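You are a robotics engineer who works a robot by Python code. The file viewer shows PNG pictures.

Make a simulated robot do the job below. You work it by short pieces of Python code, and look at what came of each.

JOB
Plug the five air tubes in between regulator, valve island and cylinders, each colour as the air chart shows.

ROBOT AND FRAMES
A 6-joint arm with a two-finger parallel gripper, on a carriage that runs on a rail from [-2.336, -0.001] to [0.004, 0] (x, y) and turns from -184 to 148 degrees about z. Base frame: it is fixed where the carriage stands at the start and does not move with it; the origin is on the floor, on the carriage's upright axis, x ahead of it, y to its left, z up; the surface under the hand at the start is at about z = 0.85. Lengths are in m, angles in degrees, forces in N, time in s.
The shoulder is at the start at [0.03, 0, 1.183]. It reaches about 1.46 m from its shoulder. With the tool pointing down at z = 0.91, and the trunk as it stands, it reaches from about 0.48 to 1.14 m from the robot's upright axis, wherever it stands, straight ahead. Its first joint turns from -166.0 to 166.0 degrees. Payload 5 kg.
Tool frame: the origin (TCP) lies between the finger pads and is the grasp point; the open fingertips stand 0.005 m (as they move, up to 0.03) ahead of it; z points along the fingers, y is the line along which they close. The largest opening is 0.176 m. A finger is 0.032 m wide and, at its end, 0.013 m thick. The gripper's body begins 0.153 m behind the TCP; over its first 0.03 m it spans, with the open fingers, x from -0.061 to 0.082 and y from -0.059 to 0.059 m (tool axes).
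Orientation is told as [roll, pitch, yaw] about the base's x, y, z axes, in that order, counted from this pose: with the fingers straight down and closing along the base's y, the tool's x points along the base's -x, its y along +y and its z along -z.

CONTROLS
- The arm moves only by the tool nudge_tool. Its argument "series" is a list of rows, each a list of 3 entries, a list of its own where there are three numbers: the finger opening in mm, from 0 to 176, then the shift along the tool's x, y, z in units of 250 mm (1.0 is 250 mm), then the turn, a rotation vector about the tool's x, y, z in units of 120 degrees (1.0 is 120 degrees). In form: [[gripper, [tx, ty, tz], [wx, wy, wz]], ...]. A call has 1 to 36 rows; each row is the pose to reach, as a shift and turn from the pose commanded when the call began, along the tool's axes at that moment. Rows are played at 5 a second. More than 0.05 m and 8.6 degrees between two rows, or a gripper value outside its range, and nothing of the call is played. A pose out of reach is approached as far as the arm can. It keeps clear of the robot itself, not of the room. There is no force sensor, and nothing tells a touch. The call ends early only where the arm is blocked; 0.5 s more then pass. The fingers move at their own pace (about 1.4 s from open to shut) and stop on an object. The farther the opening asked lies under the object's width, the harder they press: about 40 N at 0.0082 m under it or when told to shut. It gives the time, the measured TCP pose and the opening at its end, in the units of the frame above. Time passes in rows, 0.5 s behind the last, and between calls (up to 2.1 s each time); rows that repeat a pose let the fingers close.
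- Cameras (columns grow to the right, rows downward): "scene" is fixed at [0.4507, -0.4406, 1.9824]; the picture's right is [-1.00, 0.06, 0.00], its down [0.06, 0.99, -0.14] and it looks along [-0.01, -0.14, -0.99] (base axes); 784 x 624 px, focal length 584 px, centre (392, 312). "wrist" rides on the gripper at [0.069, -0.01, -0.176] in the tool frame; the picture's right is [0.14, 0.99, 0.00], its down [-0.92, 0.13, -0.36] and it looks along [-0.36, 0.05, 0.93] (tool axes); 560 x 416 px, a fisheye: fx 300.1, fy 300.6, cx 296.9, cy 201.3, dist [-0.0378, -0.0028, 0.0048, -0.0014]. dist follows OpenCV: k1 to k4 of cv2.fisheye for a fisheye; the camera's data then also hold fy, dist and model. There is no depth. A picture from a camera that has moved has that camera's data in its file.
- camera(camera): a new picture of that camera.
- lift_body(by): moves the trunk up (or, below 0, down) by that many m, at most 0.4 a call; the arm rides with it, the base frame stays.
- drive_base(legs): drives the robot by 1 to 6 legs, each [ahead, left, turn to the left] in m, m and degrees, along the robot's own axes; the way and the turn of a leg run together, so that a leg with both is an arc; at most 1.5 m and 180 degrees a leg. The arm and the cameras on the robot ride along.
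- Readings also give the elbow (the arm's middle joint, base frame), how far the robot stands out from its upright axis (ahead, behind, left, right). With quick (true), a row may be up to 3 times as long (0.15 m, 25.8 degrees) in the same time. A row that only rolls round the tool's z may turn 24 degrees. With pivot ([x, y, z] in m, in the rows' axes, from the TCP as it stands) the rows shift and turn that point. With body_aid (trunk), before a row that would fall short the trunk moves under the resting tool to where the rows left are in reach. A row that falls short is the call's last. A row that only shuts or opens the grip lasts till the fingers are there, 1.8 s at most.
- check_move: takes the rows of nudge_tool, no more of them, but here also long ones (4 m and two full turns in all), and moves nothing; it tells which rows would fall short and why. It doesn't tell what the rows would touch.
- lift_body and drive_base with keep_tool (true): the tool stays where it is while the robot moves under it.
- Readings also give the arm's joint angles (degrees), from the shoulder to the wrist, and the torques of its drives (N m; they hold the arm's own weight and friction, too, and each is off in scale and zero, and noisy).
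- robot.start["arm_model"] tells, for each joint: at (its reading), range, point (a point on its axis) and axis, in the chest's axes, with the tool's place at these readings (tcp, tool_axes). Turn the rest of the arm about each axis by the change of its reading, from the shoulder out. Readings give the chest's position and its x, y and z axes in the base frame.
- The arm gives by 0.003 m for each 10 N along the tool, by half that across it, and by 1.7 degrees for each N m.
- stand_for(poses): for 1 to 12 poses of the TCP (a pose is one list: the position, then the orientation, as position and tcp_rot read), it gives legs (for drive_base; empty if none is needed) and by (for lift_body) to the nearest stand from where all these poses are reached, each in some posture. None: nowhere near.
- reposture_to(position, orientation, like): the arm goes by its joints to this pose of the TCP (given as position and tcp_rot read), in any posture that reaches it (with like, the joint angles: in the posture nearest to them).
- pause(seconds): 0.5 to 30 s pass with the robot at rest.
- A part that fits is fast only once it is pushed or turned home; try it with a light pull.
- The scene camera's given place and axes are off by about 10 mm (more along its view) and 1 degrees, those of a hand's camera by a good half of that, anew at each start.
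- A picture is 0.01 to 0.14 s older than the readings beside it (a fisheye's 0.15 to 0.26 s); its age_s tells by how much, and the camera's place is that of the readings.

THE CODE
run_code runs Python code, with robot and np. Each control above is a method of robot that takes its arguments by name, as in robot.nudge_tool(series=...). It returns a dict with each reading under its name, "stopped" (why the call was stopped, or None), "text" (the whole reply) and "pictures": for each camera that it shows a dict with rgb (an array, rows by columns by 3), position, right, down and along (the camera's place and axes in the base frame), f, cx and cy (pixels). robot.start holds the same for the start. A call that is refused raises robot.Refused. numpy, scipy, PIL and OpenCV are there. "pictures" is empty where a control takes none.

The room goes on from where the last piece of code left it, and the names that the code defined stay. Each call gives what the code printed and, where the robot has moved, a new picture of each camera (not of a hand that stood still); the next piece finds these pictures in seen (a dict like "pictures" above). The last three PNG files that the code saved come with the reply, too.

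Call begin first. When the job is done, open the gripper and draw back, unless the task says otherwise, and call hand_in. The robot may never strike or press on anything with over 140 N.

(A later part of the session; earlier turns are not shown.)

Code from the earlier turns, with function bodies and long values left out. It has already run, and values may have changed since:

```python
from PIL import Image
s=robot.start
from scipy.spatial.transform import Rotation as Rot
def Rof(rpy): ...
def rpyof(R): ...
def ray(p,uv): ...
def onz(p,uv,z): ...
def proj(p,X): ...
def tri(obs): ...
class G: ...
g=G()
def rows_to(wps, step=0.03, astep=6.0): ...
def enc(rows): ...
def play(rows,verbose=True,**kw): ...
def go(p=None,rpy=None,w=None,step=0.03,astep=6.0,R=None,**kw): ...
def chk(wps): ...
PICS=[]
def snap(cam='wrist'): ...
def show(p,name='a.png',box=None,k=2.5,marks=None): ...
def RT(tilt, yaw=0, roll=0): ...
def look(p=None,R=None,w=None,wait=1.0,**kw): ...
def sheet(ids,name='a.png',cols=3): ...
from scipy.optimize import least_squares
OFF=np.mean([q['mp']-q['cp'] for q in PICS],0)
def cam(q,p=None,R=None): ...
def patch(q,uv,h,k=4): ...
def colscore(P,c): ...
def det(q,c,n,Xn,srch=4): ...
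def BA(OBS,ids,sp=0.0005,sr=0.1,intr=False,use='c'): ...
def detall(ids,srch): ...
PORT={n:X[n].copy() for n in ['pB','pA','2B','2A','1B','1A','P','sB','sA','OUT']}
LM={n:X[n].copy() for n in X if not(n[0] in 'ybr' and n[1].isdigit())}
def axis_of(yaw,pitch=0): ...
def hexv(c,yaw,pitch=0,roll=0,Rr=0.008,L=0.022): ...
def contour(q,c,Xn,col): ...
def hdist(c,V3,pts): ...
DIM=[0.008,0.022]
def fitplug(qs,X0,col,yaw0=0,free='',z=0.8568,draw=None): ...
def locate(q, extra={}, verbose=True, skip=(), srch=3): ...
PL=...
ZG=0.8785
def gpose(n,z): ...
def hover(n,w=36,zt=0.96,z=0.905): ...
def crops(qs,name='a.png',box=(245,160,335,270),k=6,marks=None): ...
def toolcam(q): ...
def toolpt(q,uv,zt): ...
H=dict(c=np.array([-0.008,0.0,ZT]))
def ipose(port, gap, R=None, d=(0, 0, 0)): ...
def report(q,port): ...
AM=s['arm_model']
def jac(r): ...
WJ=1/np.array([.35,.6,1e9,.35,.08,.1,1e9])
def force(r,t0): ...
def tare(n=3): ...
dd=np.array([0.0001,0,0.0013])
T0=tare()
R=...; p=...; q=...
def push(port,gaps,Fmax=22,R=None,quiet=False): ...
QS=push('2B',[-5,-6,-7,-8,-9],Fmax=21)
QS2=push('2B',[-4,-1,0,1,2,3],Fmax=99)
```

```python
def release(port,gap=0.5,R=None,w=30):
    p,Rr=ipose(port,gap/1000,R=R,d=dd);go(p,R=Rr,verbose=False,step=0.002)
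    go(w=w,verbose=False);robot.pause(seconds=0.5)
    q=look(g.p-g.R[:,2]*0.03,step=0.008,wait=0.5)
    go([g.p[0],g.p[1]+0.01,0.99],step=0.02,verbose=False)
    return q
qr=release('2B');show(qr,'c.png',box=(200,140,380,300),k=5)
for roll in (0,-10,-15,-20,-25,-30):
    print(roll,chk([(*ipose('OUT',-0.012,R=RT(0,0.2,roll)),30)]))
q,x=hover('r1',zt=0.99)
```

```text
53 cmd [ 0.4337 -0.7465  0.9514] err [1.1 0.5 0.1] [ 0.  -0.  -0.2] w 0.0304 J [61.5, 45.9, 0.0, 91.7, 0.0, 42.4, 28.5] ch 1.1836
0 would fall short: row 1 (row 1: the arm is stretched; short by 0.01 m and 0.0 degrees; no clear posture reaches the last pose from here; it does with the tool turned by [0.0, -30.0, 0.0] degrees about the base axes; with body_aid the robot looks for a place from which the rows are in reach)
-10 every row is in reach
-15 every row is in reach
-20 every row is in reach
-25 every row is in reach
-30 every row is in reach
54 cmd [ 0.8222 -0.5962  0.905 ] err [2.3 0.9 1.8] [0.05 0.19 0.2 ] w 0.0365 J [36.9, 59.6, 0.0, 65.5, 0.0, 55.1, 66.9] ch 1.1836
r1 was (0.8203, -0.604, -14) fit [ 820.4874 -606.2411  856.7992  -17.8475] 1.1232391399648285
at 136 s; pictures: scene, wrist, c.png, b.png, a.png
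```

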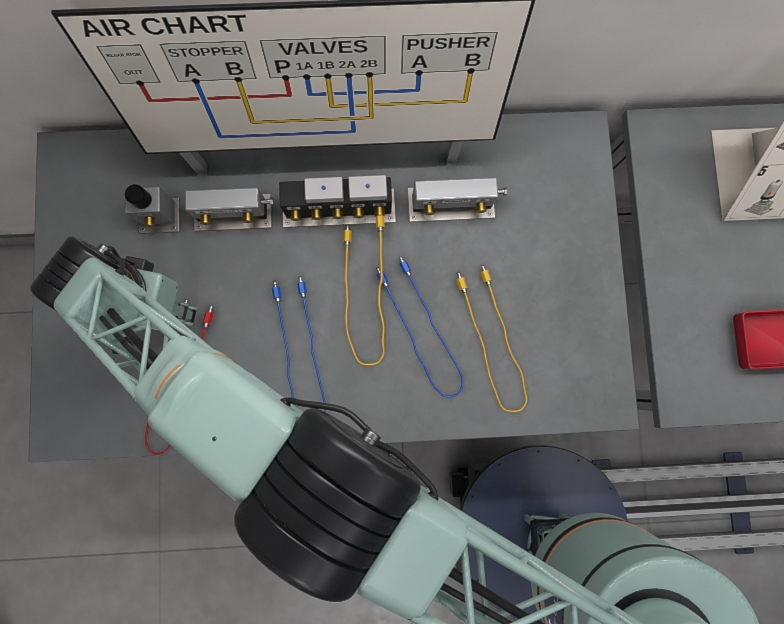

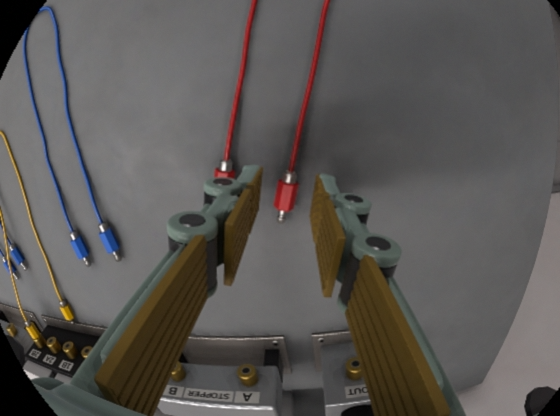

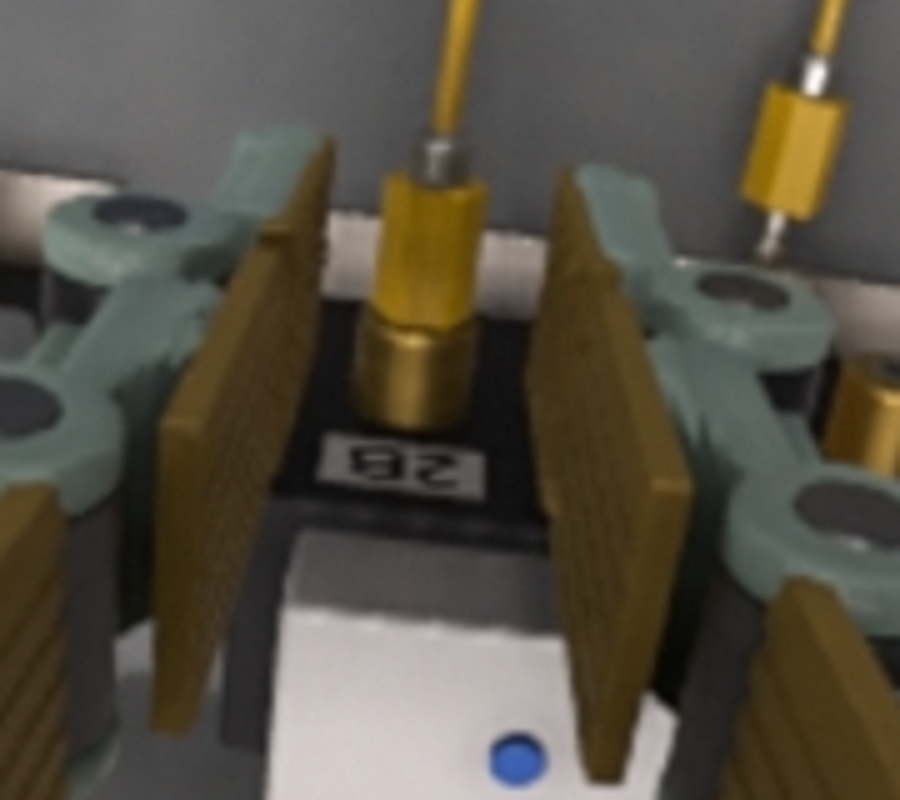

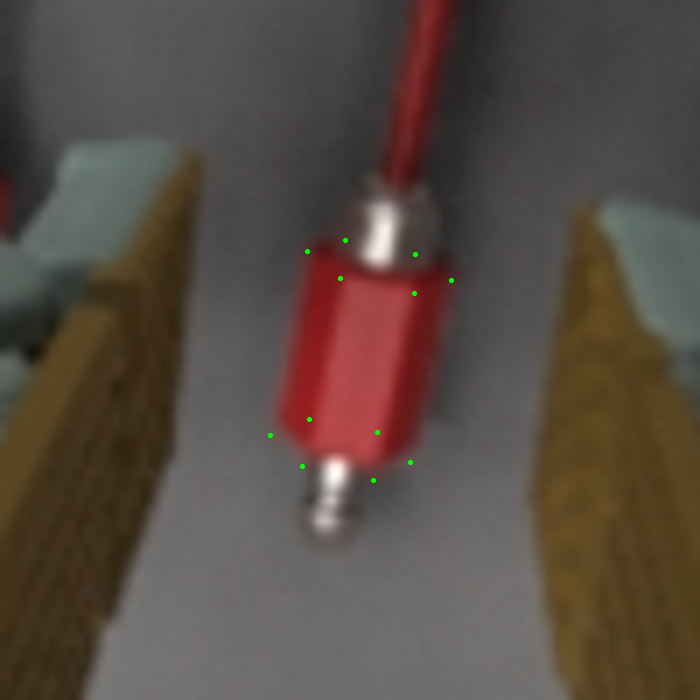

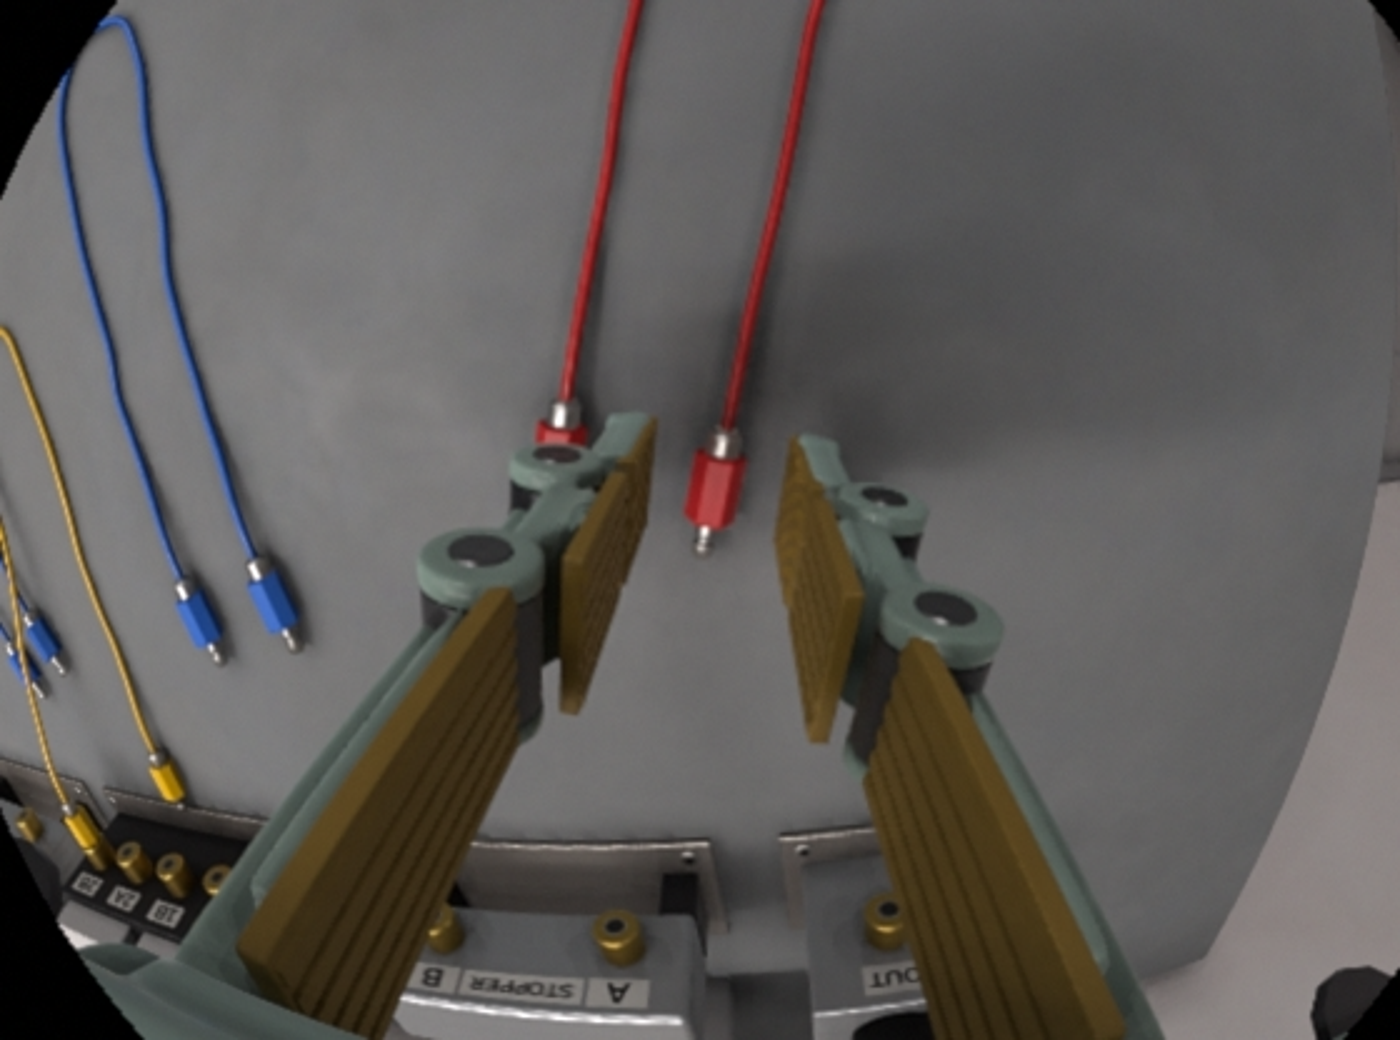

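```python
def fitplug(qs,X0,col,yaw0=0,free='',z=0.8568,draw=None):
    cs=[cam(q) for q in qs]
    def un(x): return hexv(np.array([x[0],x[1],x[2]])/1000,x[3],x[4],x[5],x[6]/1000,x[7]/1000)
    x0=np.r_[X0[:2]*1000,z*1000,yaw0,0,0,DIM[0]*1000,DIM[1]*1000];x=x0.copy()
    sg=np.array([99,99,5 if 'z' in free else .01,999,10 if 'p' in free else .01,20 if 'r' in free else .01,3 if 'd' in free else .01,3 if 'd' in free else .01])
    for it in range(3):
        ct=[]
        for q,c in zip(qs,cs):
            p=contour(q,c,x[:3]/1000,col)
            if p is not None:
                A=axis_of(x[3],x[4]);col3=np.array([x[:3]/1000+A@[0.006*np.cos(t),yv,0.006*np.sin(t)] for t in np.arange(0,6.28,0.5) for yv in(0.010,0.02)])
                p=p[hdist(c,col3,p)>0.5]
            ct.append(p)
        f=lambda x:np.r_[np.concatenate([hdist(c,un(x),p)/0.5 for c,p in zip(cs,ct) if p is not None]),(x-x0)/sg]
        o=least_squares(f,x,loss='cauchy',x_scale=np.minimum(sg,1));x=o.x
    if draw:
        uv=proj(cs[0],x[:3]/1000)[0].astype(int)
        show(qs[0],draw,box=(uv[0]-50,uv[1]-50,uv[0]+50,uv[1]+50),k=6,marks=proj(cs[0],un(x)))
    return x,np.sqrt(np.mean(o.fun**2))*0.5
_loc=locate
def locate(q,verbose=True,skip=(),srch=3):
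    if np.linalg.norm(q['mp']-OFF-q['cp'])>0.0027:
        cp=q['cp'];q['cp']=q['mp']-OFF;O=_loc(q,verbose=verbose,skip=skip,srch=srch);q['cp']=cp;return O
    return _loc(q,verbose=verbose,skip=skip,srch=srch)
LM.pop('2B')
print(fitplug([PICS[21]],np.array([*PL['y2'][:2],0.8568]),'y',-3))
print(fitplug([q,PICS[20]],np.array([*PL['r1'][:2],0.8568]),'r',-16,free='zpd'))
x,r=fitplug([q],np.array([*PL['r1'][:2],0.8568]),'r',-16,draw='b.png');print(x,r)
BACK=0.007
def grasp(n,x,w=32):
    PL[n]=(x[0]/1000,x[1]/1000,x[3])
    p,R=gpose(n,ZG)
    q0=look(p,R,w=w,step=0.008);locate(q0,verbose=False)
    q1=look(w=0);locate(q1)
    q2=look(g.p+[0,0,0.02],step=0.005);locate(q2,verbose=False)
    H['c']=np.array([-0.0068,0,q1['bp'][2]-0.8568]);print('H',H['c'],'meas z',q1['mp'][2]-OFF[2])
    crops([q0,q1,q2],'c.png',marks=[[],[],np.vstack([proj(toolcam(q2),hexv(np.zeros(3),90)+H['c']),proj(toolcam(q2),H['c']+[-0.0205,0,0])])])
    return q0,q1,q2
q0,q1,q2=grasp('r1',x)
```

```text
(array([ 448.7757, -736.0264,  856.8   ,   -3.5975,   -0.0001,    0.    ,    7.813 ,   21.9998]), np.float64(0.9476662890925249))
(array([ 820.6449, -605.6592,  856.2211,  -16.8468,   -3.6009,    0.0002,    8.016 ,   20.8676]), np.float64(0.7071166334972518))
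[ 820.879  -605.0824  856.7999  -18.0075   -0.       -0.        7.9957   21.9999] 0.302357112982823
55 cmd [ 0.823  -0.5984  0.8785] err [1.  0.5 1.3] [ 0.19 -0.06 -0.19] w 0.0322 J [37.1, 61.1, 0.0, 65.6, 0.3, 53.4, 70.9] ch 1.1836
56 cmd [ 0.823  -0.5984  0.8785] err [1.  0.5 1.2] [ 0.19 -0.06 -0.19] w 0.016 J [37.1, 61.1, 0.0, 65.6, 0.3, 53.4, 70.9] ch 1.1836
locate {'sA': 0.1, 'scs2': 0.4}
 true-cmd mm [ 0.11  0.7  -0.53] deg [ 0.13 -0.03 -0.1 ]
57 cmd [ 0.823  -0.5984  0.8985] err [ 0.7 -0.1  0.9] [ 0.19 -0.06 -0.19] w 0.0 J [37.1, 60.0, 0.0, 65.4, 0.3, 54.7, 70.9] ch 1.1836
H [-0.0068  0.      0.0212] meas z 0.8784900000000001
at 142 s; pictures: scene, wrist, b.png, c.png
```

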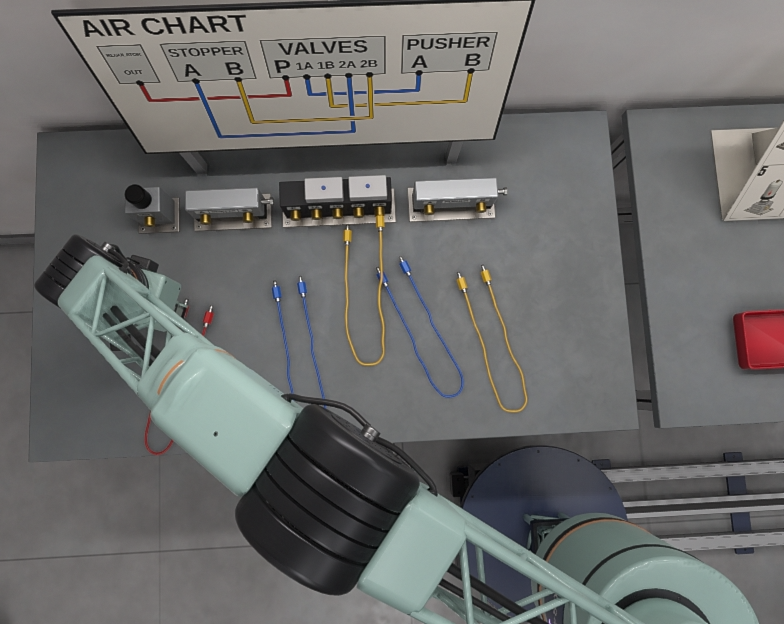

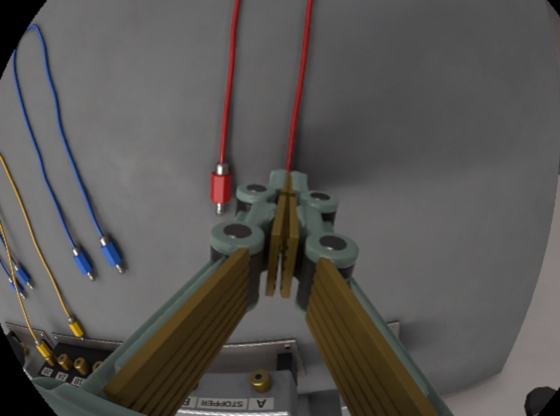

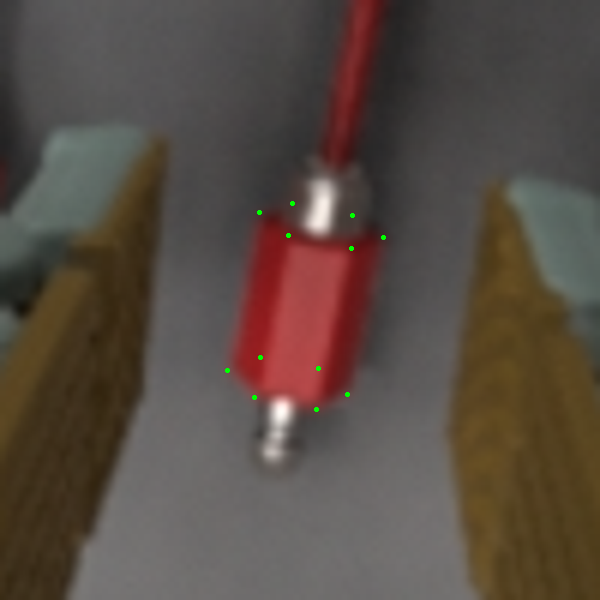

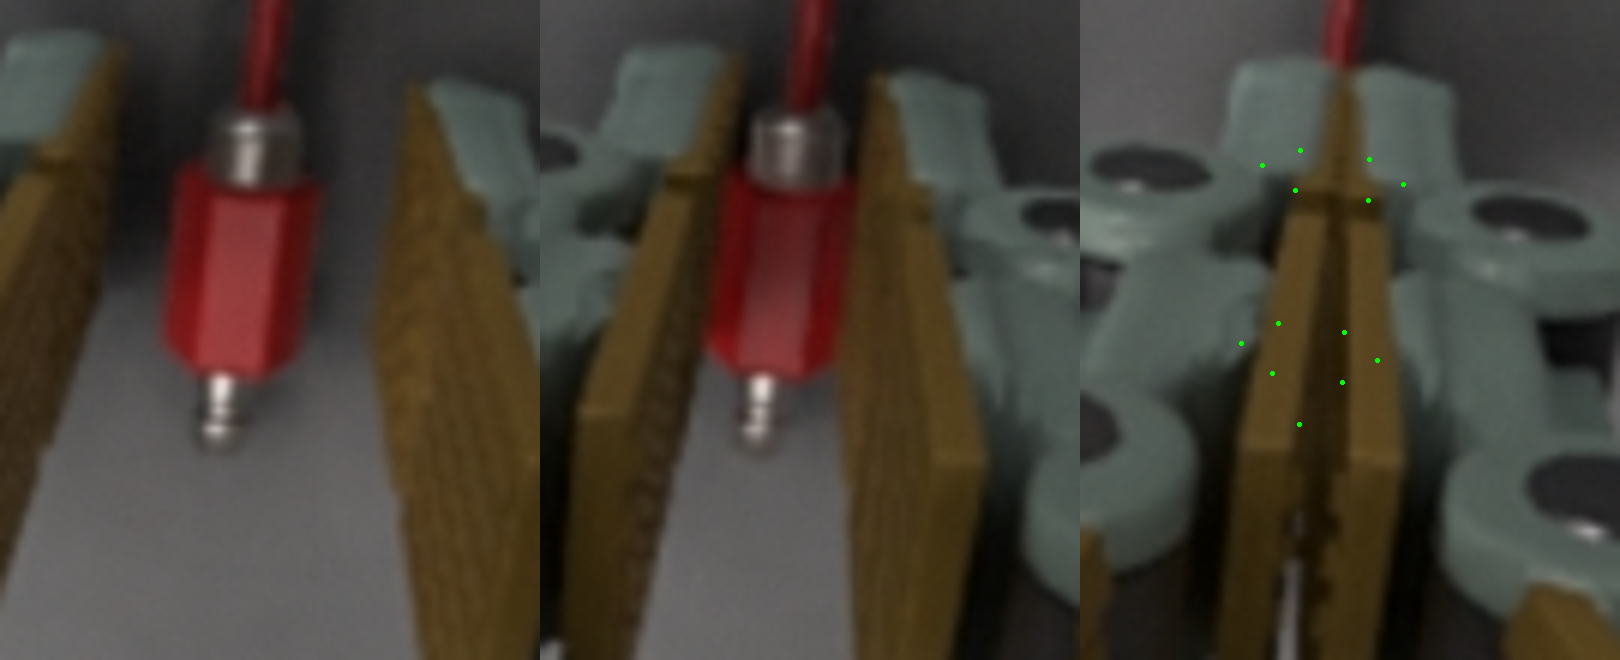

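```python
go(g.p+[0,0,0.0065],step=0.005)
q,x=hover('r1')
print(fitplug([q],np.array([*PL['r1'][:2],0.8568]),'r',-16,free='r'))
```

```text
t 143.1 cmd [ 0.823  -0.5984  0.905 ] err mm [0.8 0.3 1.2] ang [ 0.19 -0.06 -0.19] w 0.0 tq [-2.43, -77.05, 1.96, -18.56, 0.46, 0.02, 0.22]
58 cmd [ 0.823  -0.5984  0.905 ] err [0.8 0.3 1.4] [ 0.19 -0.06 -0.19] w 0.0361 J [37.1, 59.7, 0.0, 65.3, 0.3, 55.0, 70.9] ch 1.1836
r1 was (np.float64(0.8208790261085166), np.float64(-0.6050823702991074), np.float64(-18.007457279982937)) fit [ 820.1218 -605.3335  856.7998  -17.0027] 0.3035449655672596
(array([ 820.1243, -605.3271,  856.7999,  -17.0173,   -0.    ,   -6.8498,    7.9989,   21.9998]), np.float64(0.28699151571182746))
at 145 s; pictures: scene, wrist, b.png, a.png
```

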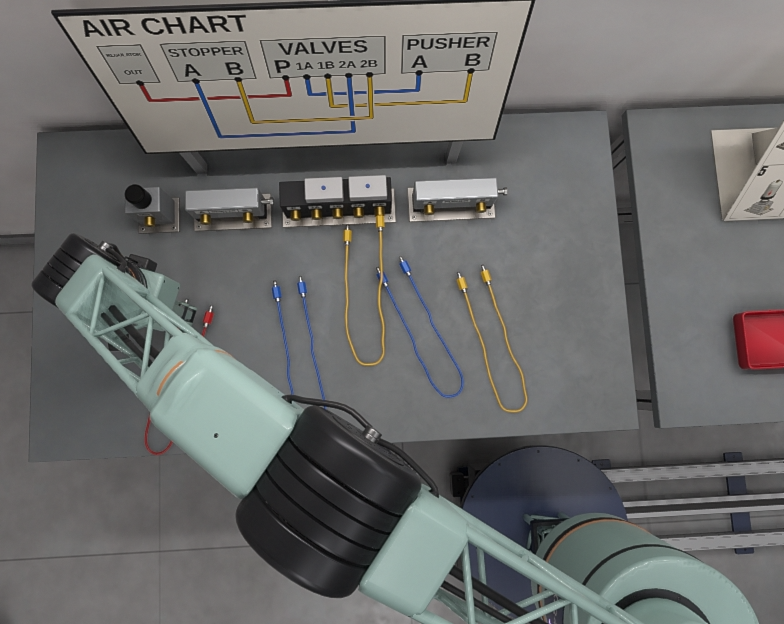

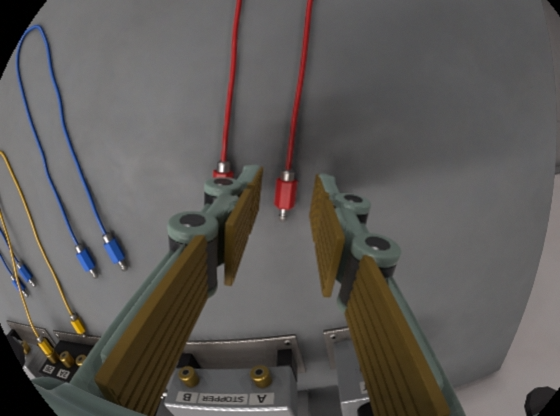

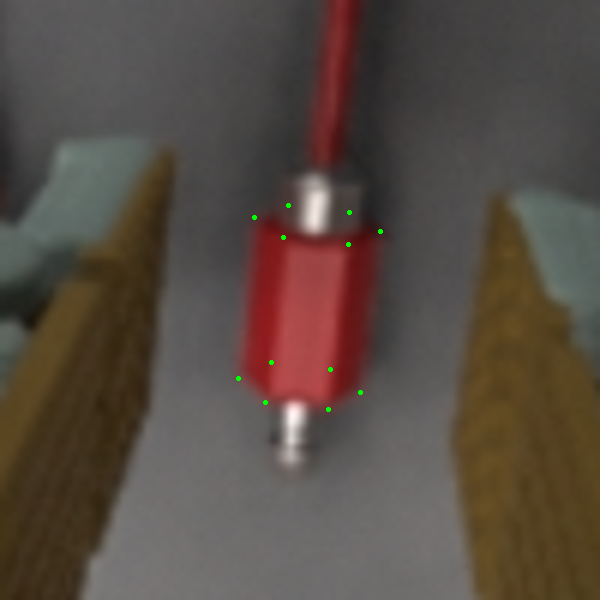

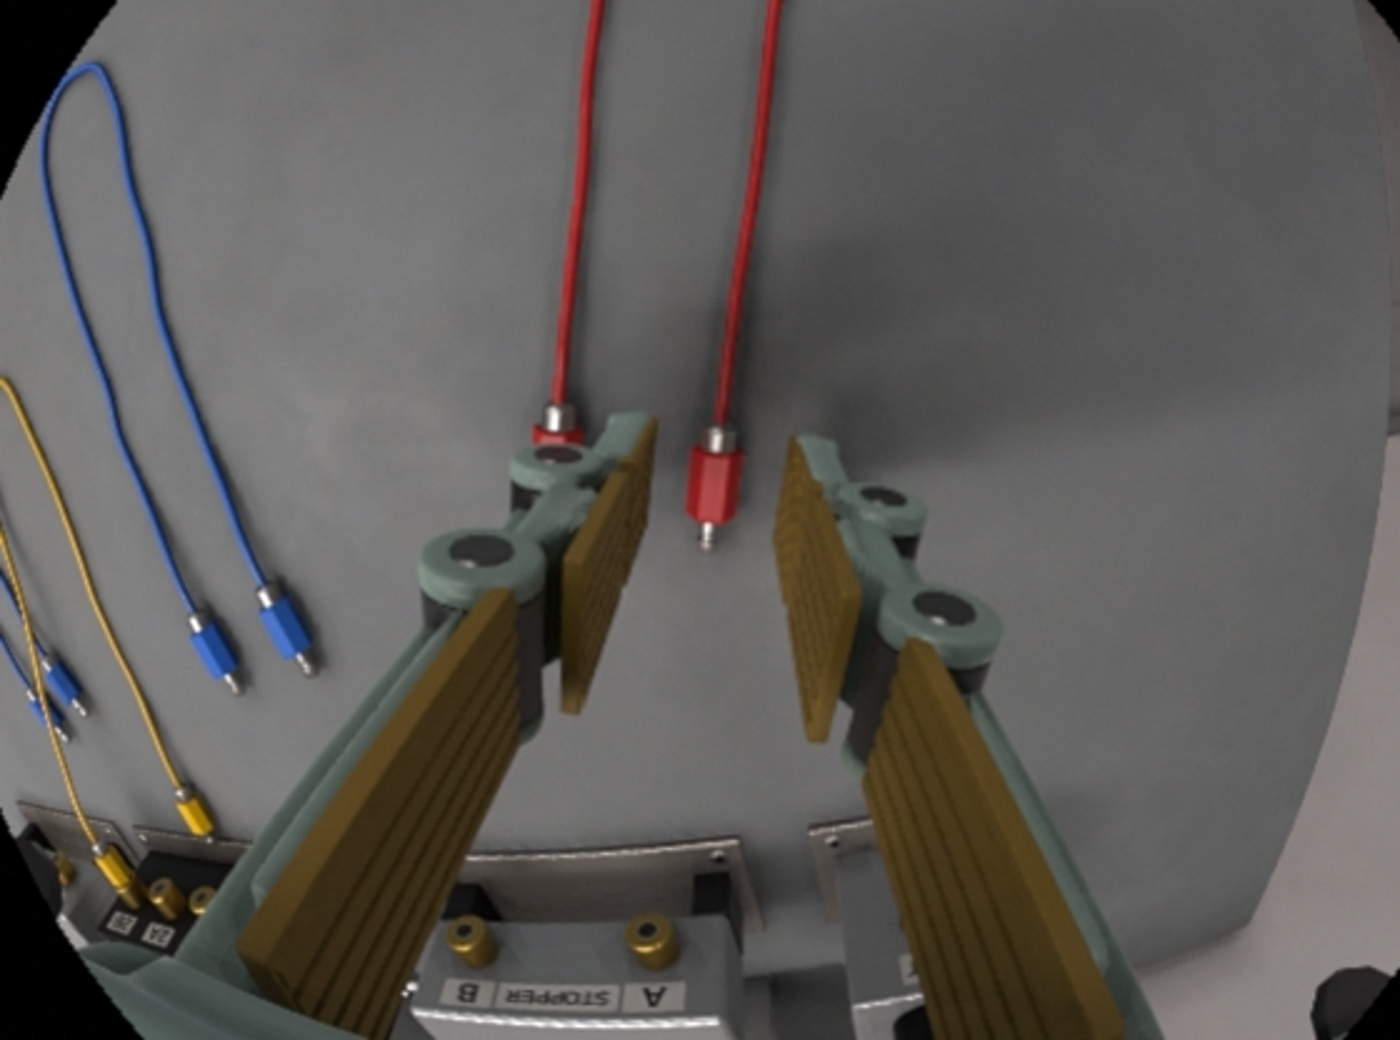

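```python
ZG=0.8763
def grasp(n,x,w=32):
    PL[n]=(float(x[0]/1000),float(x[1]/1000),float(x[3]))
    p,R=gpose(n,ZG)
    go(p+[0,0,0.005],R=R,w=w,step=0.008,verbose=False);t0=tare(2)
    q0=look(p,R,step=0.002,wait=0.5);locate(q0,verbose=False);print('F',force(g.last,t0).round(1))
    q1=look(w=0,wait=0.5);locate(q1);print('F',force(g.last,t0).round(1))
    go(g.p+[0,0,0.004],step=0.001,verbose=False)
    q2=look(g.p+[0,0,0.016],step=0.004,wait=0.5);locate(q2,verbose=False)
    H['c']=np.array([-0.0068,0,q1['bp'][2]-0.8568]);print('H',H['c'],'meas z',q1['mp'][2]-OFF[2])
    crops([q0,q1,q2],'c.png',marks=[[],[],np.vstack([proj(toolcam(q2),hexv(np.zeros(3),90)+H['c']),proj(toolcam(q2),H['c']+[-0.0205,0,0])])])
    return q0,q1,q2
q0,q1,q2=grasp('r1',x)
```

```text
59 cmd [ 0.8222 -0.5986  0.8763] err [-0.2  0.7  3.7] [-0.  0.  0.] w 0.0318 J [37.1, 61.0, 0.0, 65.9, 0.0, 53.1, 70.0] ch 1.1836
F [-0.2  1.1  4.1]
60 cmd [ 0.8222 -0.5986  0.8763] err [ 0.2 -1.3  2.2] [-0.   0.   0.1] w 0.0159 J [37.1, 61.0, 0.0, 65.9, 0.0, 53.0, 69.9] ch 1.1836
locate {'sA': 0.2, 'scs2': 0.4}
 true-cmd mm [-0.66 -0.11  0.13] deg [ 0.02 -0.    0.03]
F [-0.2 -0.3  1.9]
61 cmd [ 0.8222 -0.5986  0.8963] err [-0.2 -0.8  1.7] [-0.   0.   0.1] w 0.0159 J [37.1, 60.0, 0.0, 65.7, 0.0, 54.2, 69.9] ch 1.1836
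H [-0.0068  0.      0.0196] meas z 0.87729
at 153 s; pictures: scene, wrist, c.png
```

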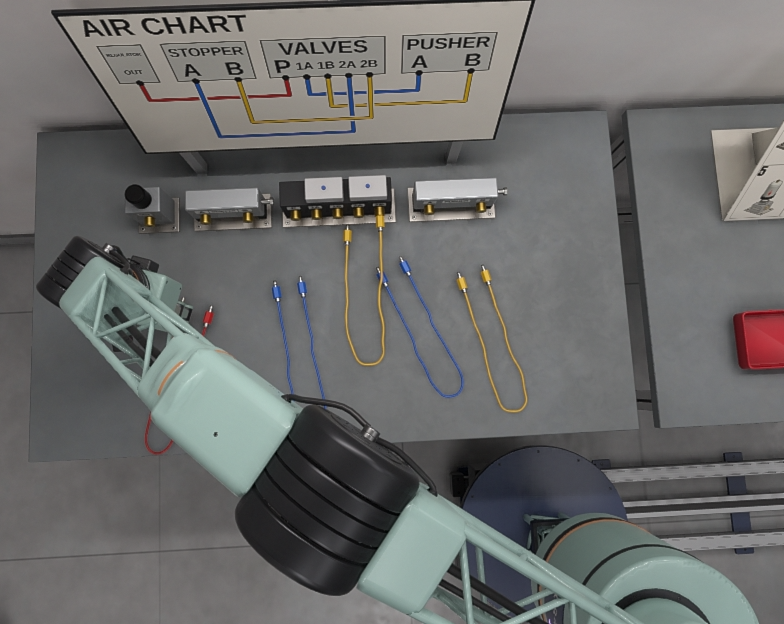

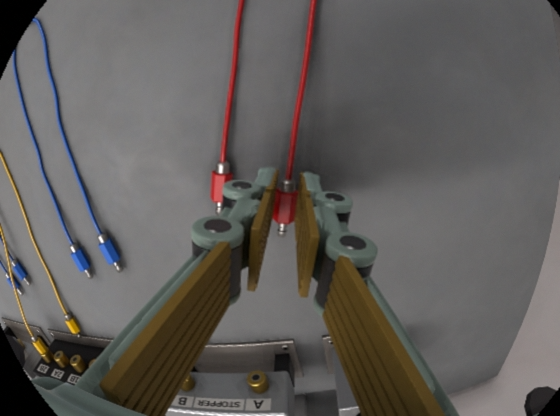

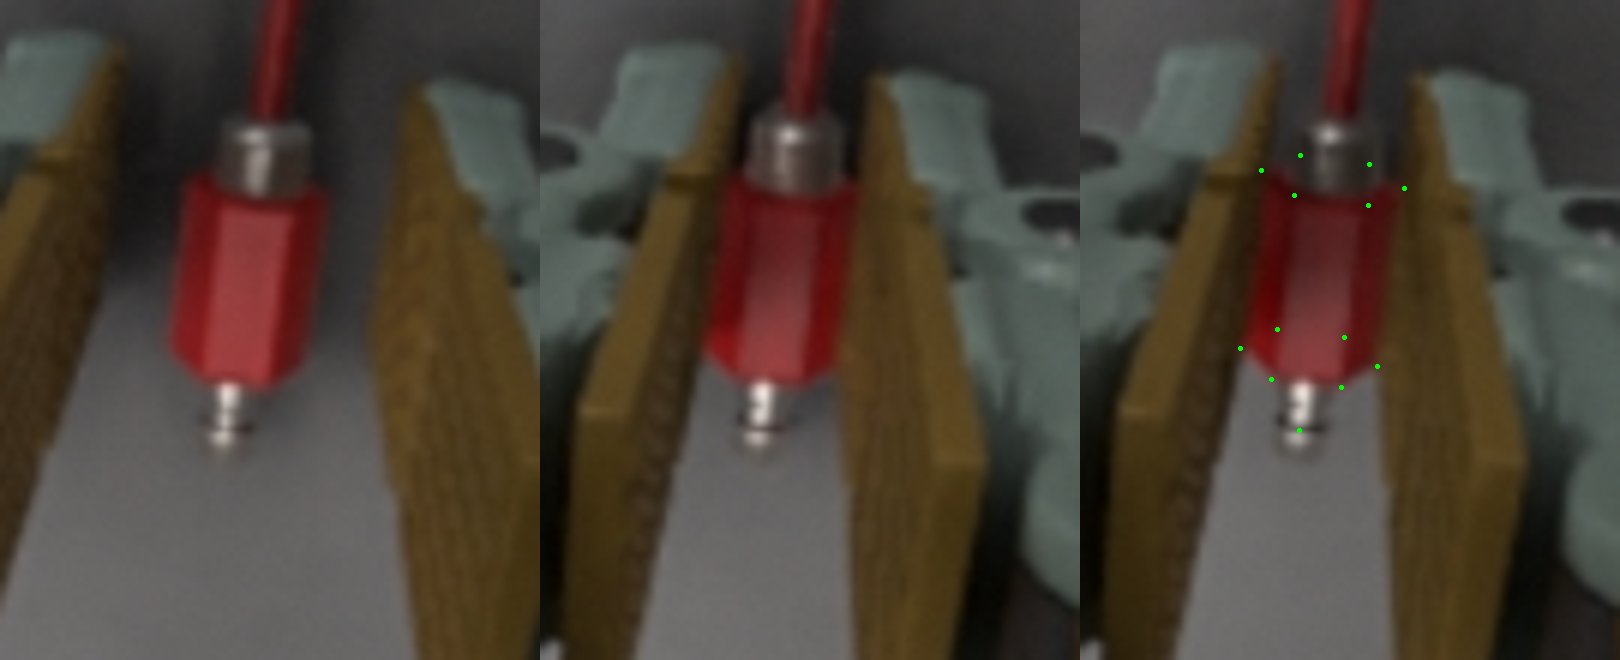

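```python
def carry(port,R=None,zt=0.93,via=None,step=0.012):
    global dd
    dd=np.array([0,0,0.0005])
    p,R=ipose(port,0.020,R=R,d=dd)
    w=[([g.p[0],g.p[1],zt],g.R,0,0.008)]
    if via: w+=[(v,g.R if i<len(via)-1 else R,0,step) for i,v in enumerate(via)]
    w+=[([p[0],p[1]+0.012,max(zt,p[2])],R,0,step),(p,R,0,0.005)]
    play(rows_to(w,astep=3),verbose=False)
    return align(port,R)
def align(port,R=None,n=2):
    global dd
    for i in range(n+1):
        p,R=ipose(port,0.020,R=R,d=dd);q=look(p,R,step=0.003,wait=1.0 if i==0 else 0.5);locate(q);e=report(q,port)
        if max(abs(e[0]),abs(e[2]))<0.00035: break
        dd=dd-np.array([e[0],0,e[2]])*0.8
    crops([q,q],'c.png',k=7,box=(240,170,330,280),marks=[[],np.vstack([proj(cam(q),[PORT[port]+[0,t,0] for t in(0,.009,.02)]),proj(toolcam(q),hexv(np.zeros(3),90)+H['c'])])])
    return q
RO=RT(0,0.3,-12)
q=carry('OUT',RO)
```

```text
62 cmd [ 0.8642 -0.7248  0.9203] err [0.2 0.1 0.7] [-0.2  0.2 -0.1] w 0.0159 J [43.4, 65.6, 0.0, 50.0, 9.8, 55.9, 41.4] ch 1.1836
locate {'sB': 0.1, 'sA': 0.2, 'OUT': 0.3, 'scv2': 0.3, 'scs2': 0.3}
 true-cmd mm [-0.02  0.29 -0.54] deg [-0.12  0.15  0.01]
nose-port mm [0.05 9.25 0.  ] gap 20.25
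at 158 s; pictures: scene, wrist, c.png
```

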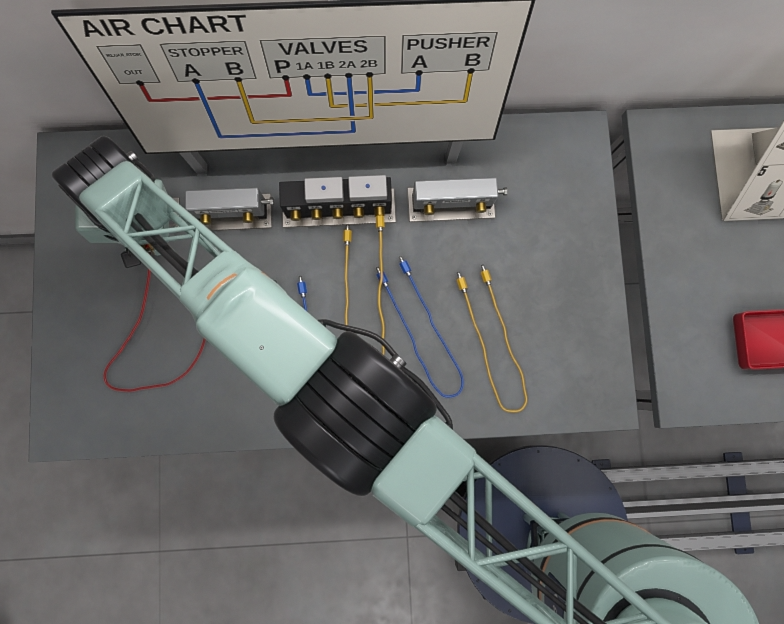

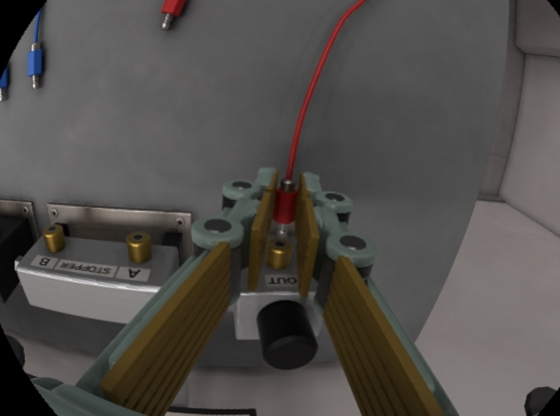

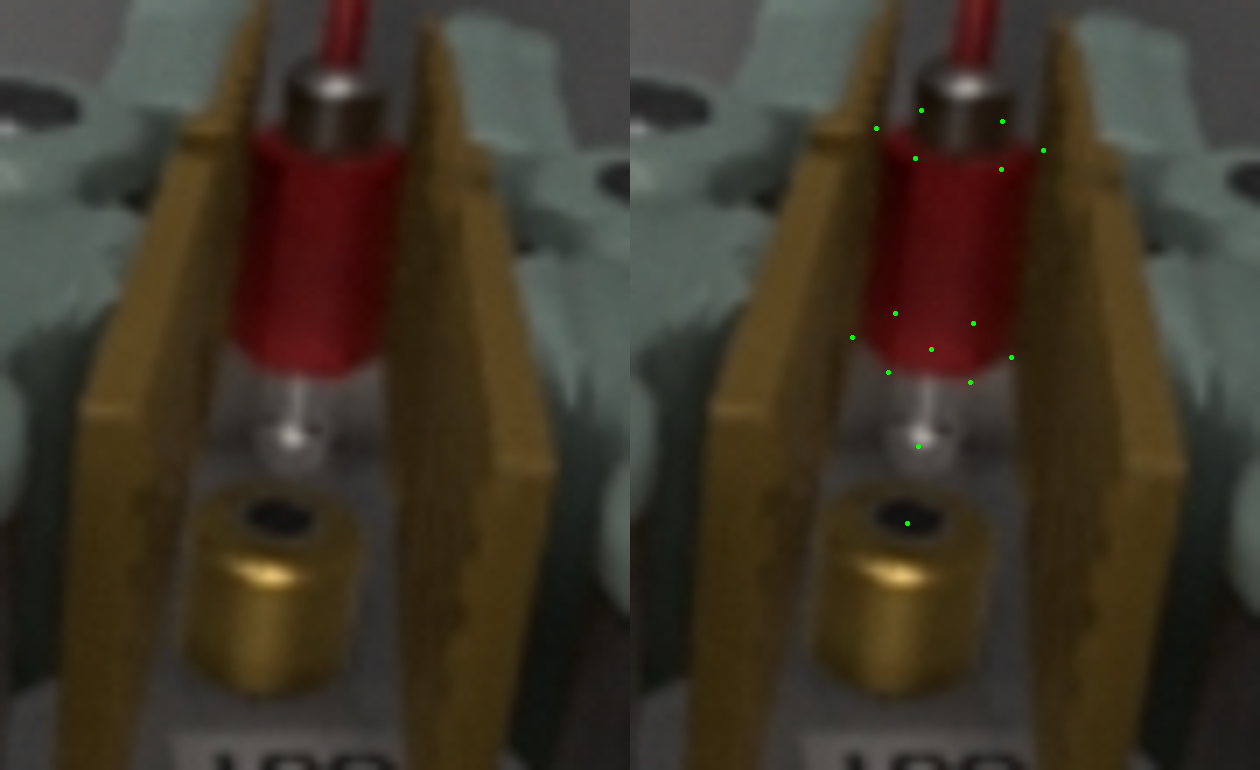

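```python
def insert(port,R=None):
    global T0
    p,Rr=ipose(port,0.015,R=R,d=dd);go(p,R=Rr,step=0.002,verbose=False);T0=tare()
    A=push(port,[13,11,9,7.5,6],Fmax=11,R=R)
    if np.linalg.norm(force(g.last,T0))>11:
        print('early resistance');crops(A,'c.png',k=5,box=(255,170,310,260));return False
    B=push(port,[4,2,0,-1.5,-3,-4.5,-6,-7,-8,-9],Fmax=21,R=R)
    print('pull');C_=push(port,[-3,0.5,2,3],Fmax=99,R=R)
    crops([A[0],A[2],A[4],B[2],B[-1],C_[1],C_[-1]],'c.png',k=5,box=(255,170,310,260));return True
insert('OUT',RO)
```

```text
cmd 13.0 F [-0.3  0.   0.3] w 0.0159 err [ 1.4 -0.5  0.1] nose-port mm [ 0.65  2.29 -0.03] gap 13.29
cmd 11.0 F [-1.4  0.6 -1.5] w 0.0159 err [-0.5 -1.2 -0.8] nose-port mm [ 0.02  0.11 -0.46] gap 11.11
cmd 9.0 F [-0.8  2.  -2.6] w 0.0159 err [ 0.4  1.1 -1. ] nose-port mm [ 0.11 -0.97 -0.24] gap 10.03
cmd 7.5 F [-0.9  3.6 -3.3] w 0.0159 err [-0.4  0.5 -0.4] nose-port mm [ 0.09 -1.66 -0.17] gap 9.34
cmd 6.0 F [-0.5  3.2 -3.7] w 0.0159 err [-1.1 -0.3  0.2] nose-port mm [ 0.02 -3.57 -0.05] gap 7.43
cmd 4.0 F [-1.2  4.6 -3.2] w 0.0159 err [-0.9  1.3 -0.3] nose-port mm [-0.02 -4.7  -0.18] gap 6.3
cmd 2.0 F [-1.4  7.7 -3.4] w 0.0159 err [-0.8  2.  -1. ] nose-port mm [-0.28 -5.86 -0.27] gap 5.14
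cmd 0.0 F [-4.5 11.3 -2.5] w 0.0159 err [ 0.2  2.5 -0.7] nose-port mm [ -0.21 -11.58   0.74] gap -0.58
cmd -1.5 F [-4.5 12.4 -3.1] w 0.0159 err [ 0.2  3.6 -0.7] nose-port mm [-0.22 -7.05 -0.13] gap 3.95
cmd -3.0 F [-3.2  9.2 -2.7] w 0.0159 err [ 0.   4.1 -2.1] nose-port mm [-0.27 -9.79 -0.85] gap 1.21
cmd -4.5 F [-1.5  9.7 -1.3] w 0.0159 err [ 0.   3.4 -0.8] nose-port mm [ -0.08 -11.36  -0.5 ] gap -0.36
cmd -6.0 F [-5.1 15.5 -1.8] w 0.0159 err [ 0.2  4.8 -0.6] nose-port mm [ -0.26 -11.13  -0.05] gap -0.13
cmd -7.0 F [-2.5 15.5 -0.6] w 0.0159 err [ 0.1  5.8 -0.7] nose-port mm [ -0.08 -11.48  -0.24] gap -0.48
cmd -8.0 F [-5.2 19.2 -2.3] w 0.0159 err [ 0.2  6.7 -0.6] nose-port mm [ -0.19 -11.03  -0.2 ] gap -0.03
cmd -9.0 F [-6.1 21.6 -2.2] w 0.0159 err [ 0.2  7.7 -0.6] nose-port mm [ -0.14 -10.99  -0.25] gap 0.01
pull
cmd -3.0 F [-2.   7.3 -3.3] w 0.0159 err [ 0.1  1.9 -0.8] nose-port mm [ -0.01 -11.38  -0.12] gap -0.38
cmd 0.5 F [-1.  -2.4 -3.9] w 0.0159 err [ 0.1 -1.5 -0.9] nose-port mm [  0.1  -11.11  -0.09] gap -0.11
cmd 2.0 F [-0.4 -6.  -4.1] w 0.0159 err [ 0.  -2.9 -1. ] nose-port mm [ -0.07 -11.51  -0.52] gap -0.51
cmd 3.0 F [ 0.3 -8.5 -3.3] w 0.0159 err [ 0.  -3.8 -1.1] nose-port mm [ -0.17 -11.49  -0.47] gap -0.49
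at 179 s; pictures: scene, wrist, c.png
```

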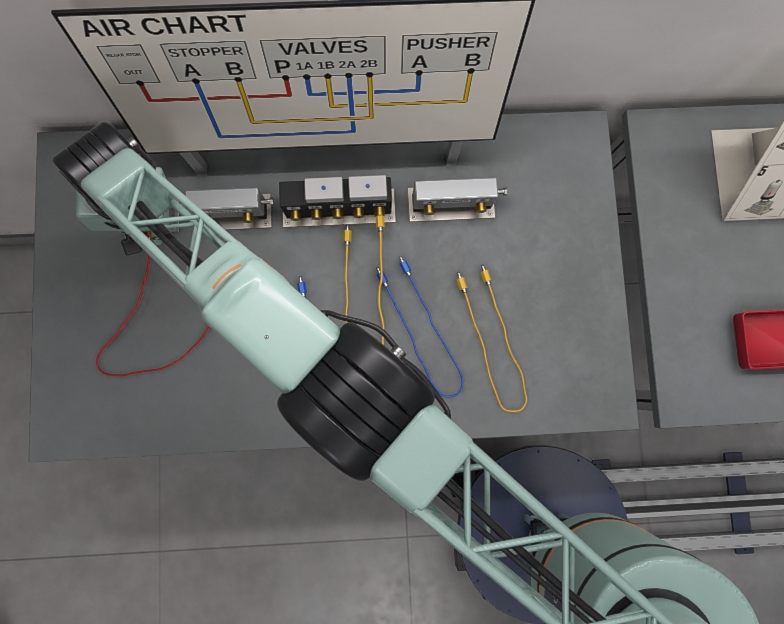

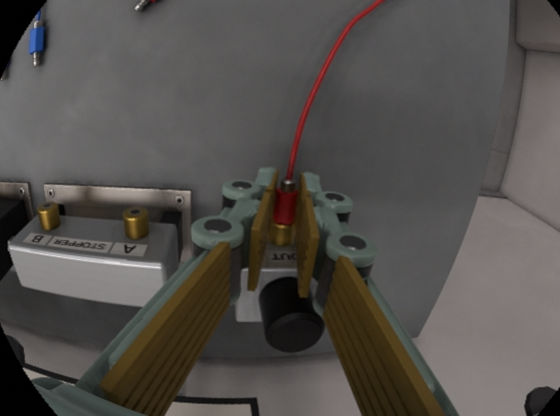

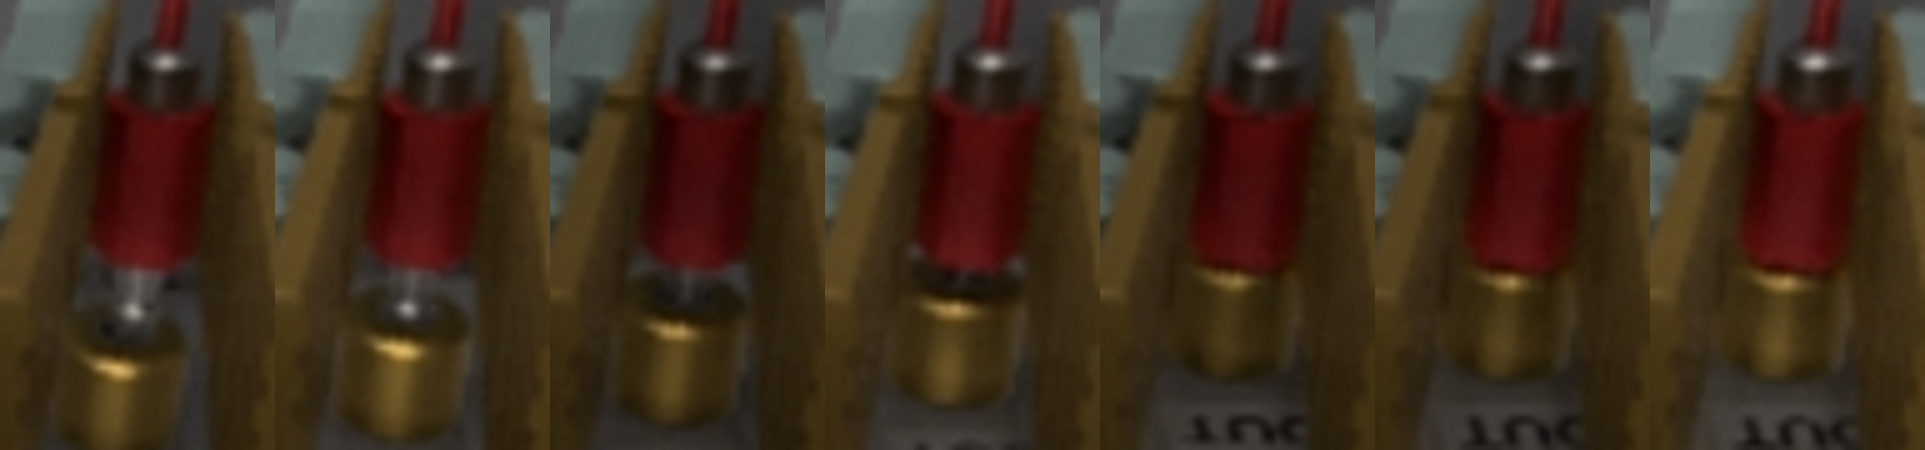

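```python
LM.pop('OUT')
qr=release('OUT',gap=-0.5,R=RO);show(qr,'c.png',box=(200,140,380,300),k=4)
q=look([0.70,-0.66,0.99],RT(0),w=60);show(q,'d.png',k=2)
q,x=hover('b1',zt=0.99)
Image.open('d.png').save('a.png')
```

```text
82 cmd [ 0.858  -0.7453  0.9497] err [ 0.8 -1.   0.2] [-0.2  0.2 -0.1] w 0.0303 J [44.4, 65.8, 0.0, 45.9, 9.4, 60.1, 41.3] ch 1.1832
83 cmd [ 0.7  -0.66  0.99] err [0.4 0.4 0.9] [0.1 0.  0.1] w 0.0602 J [44.5, 50.7, 0.0, 74.5, 0.0, 54.8, 45.4] ch 1.1832
84 cmd [ 0.6393 -0.6263  0.905 ] err [1.5 0.1 2.7] [ 0.21 -0.07 -0.  ] w 0.0363 J [45.8, 50.4, 0.0, 88.1, 0.2, 41.5, 36.3] ch 1.1832
b1 was (0.6403, -0.6332, 7.8) fit [ 640.6906 -632.9869  856.8       7.8314] 0.26241519261326673
at 190 s; pictures: scene, wrist, d.png, b.png, a.png
```

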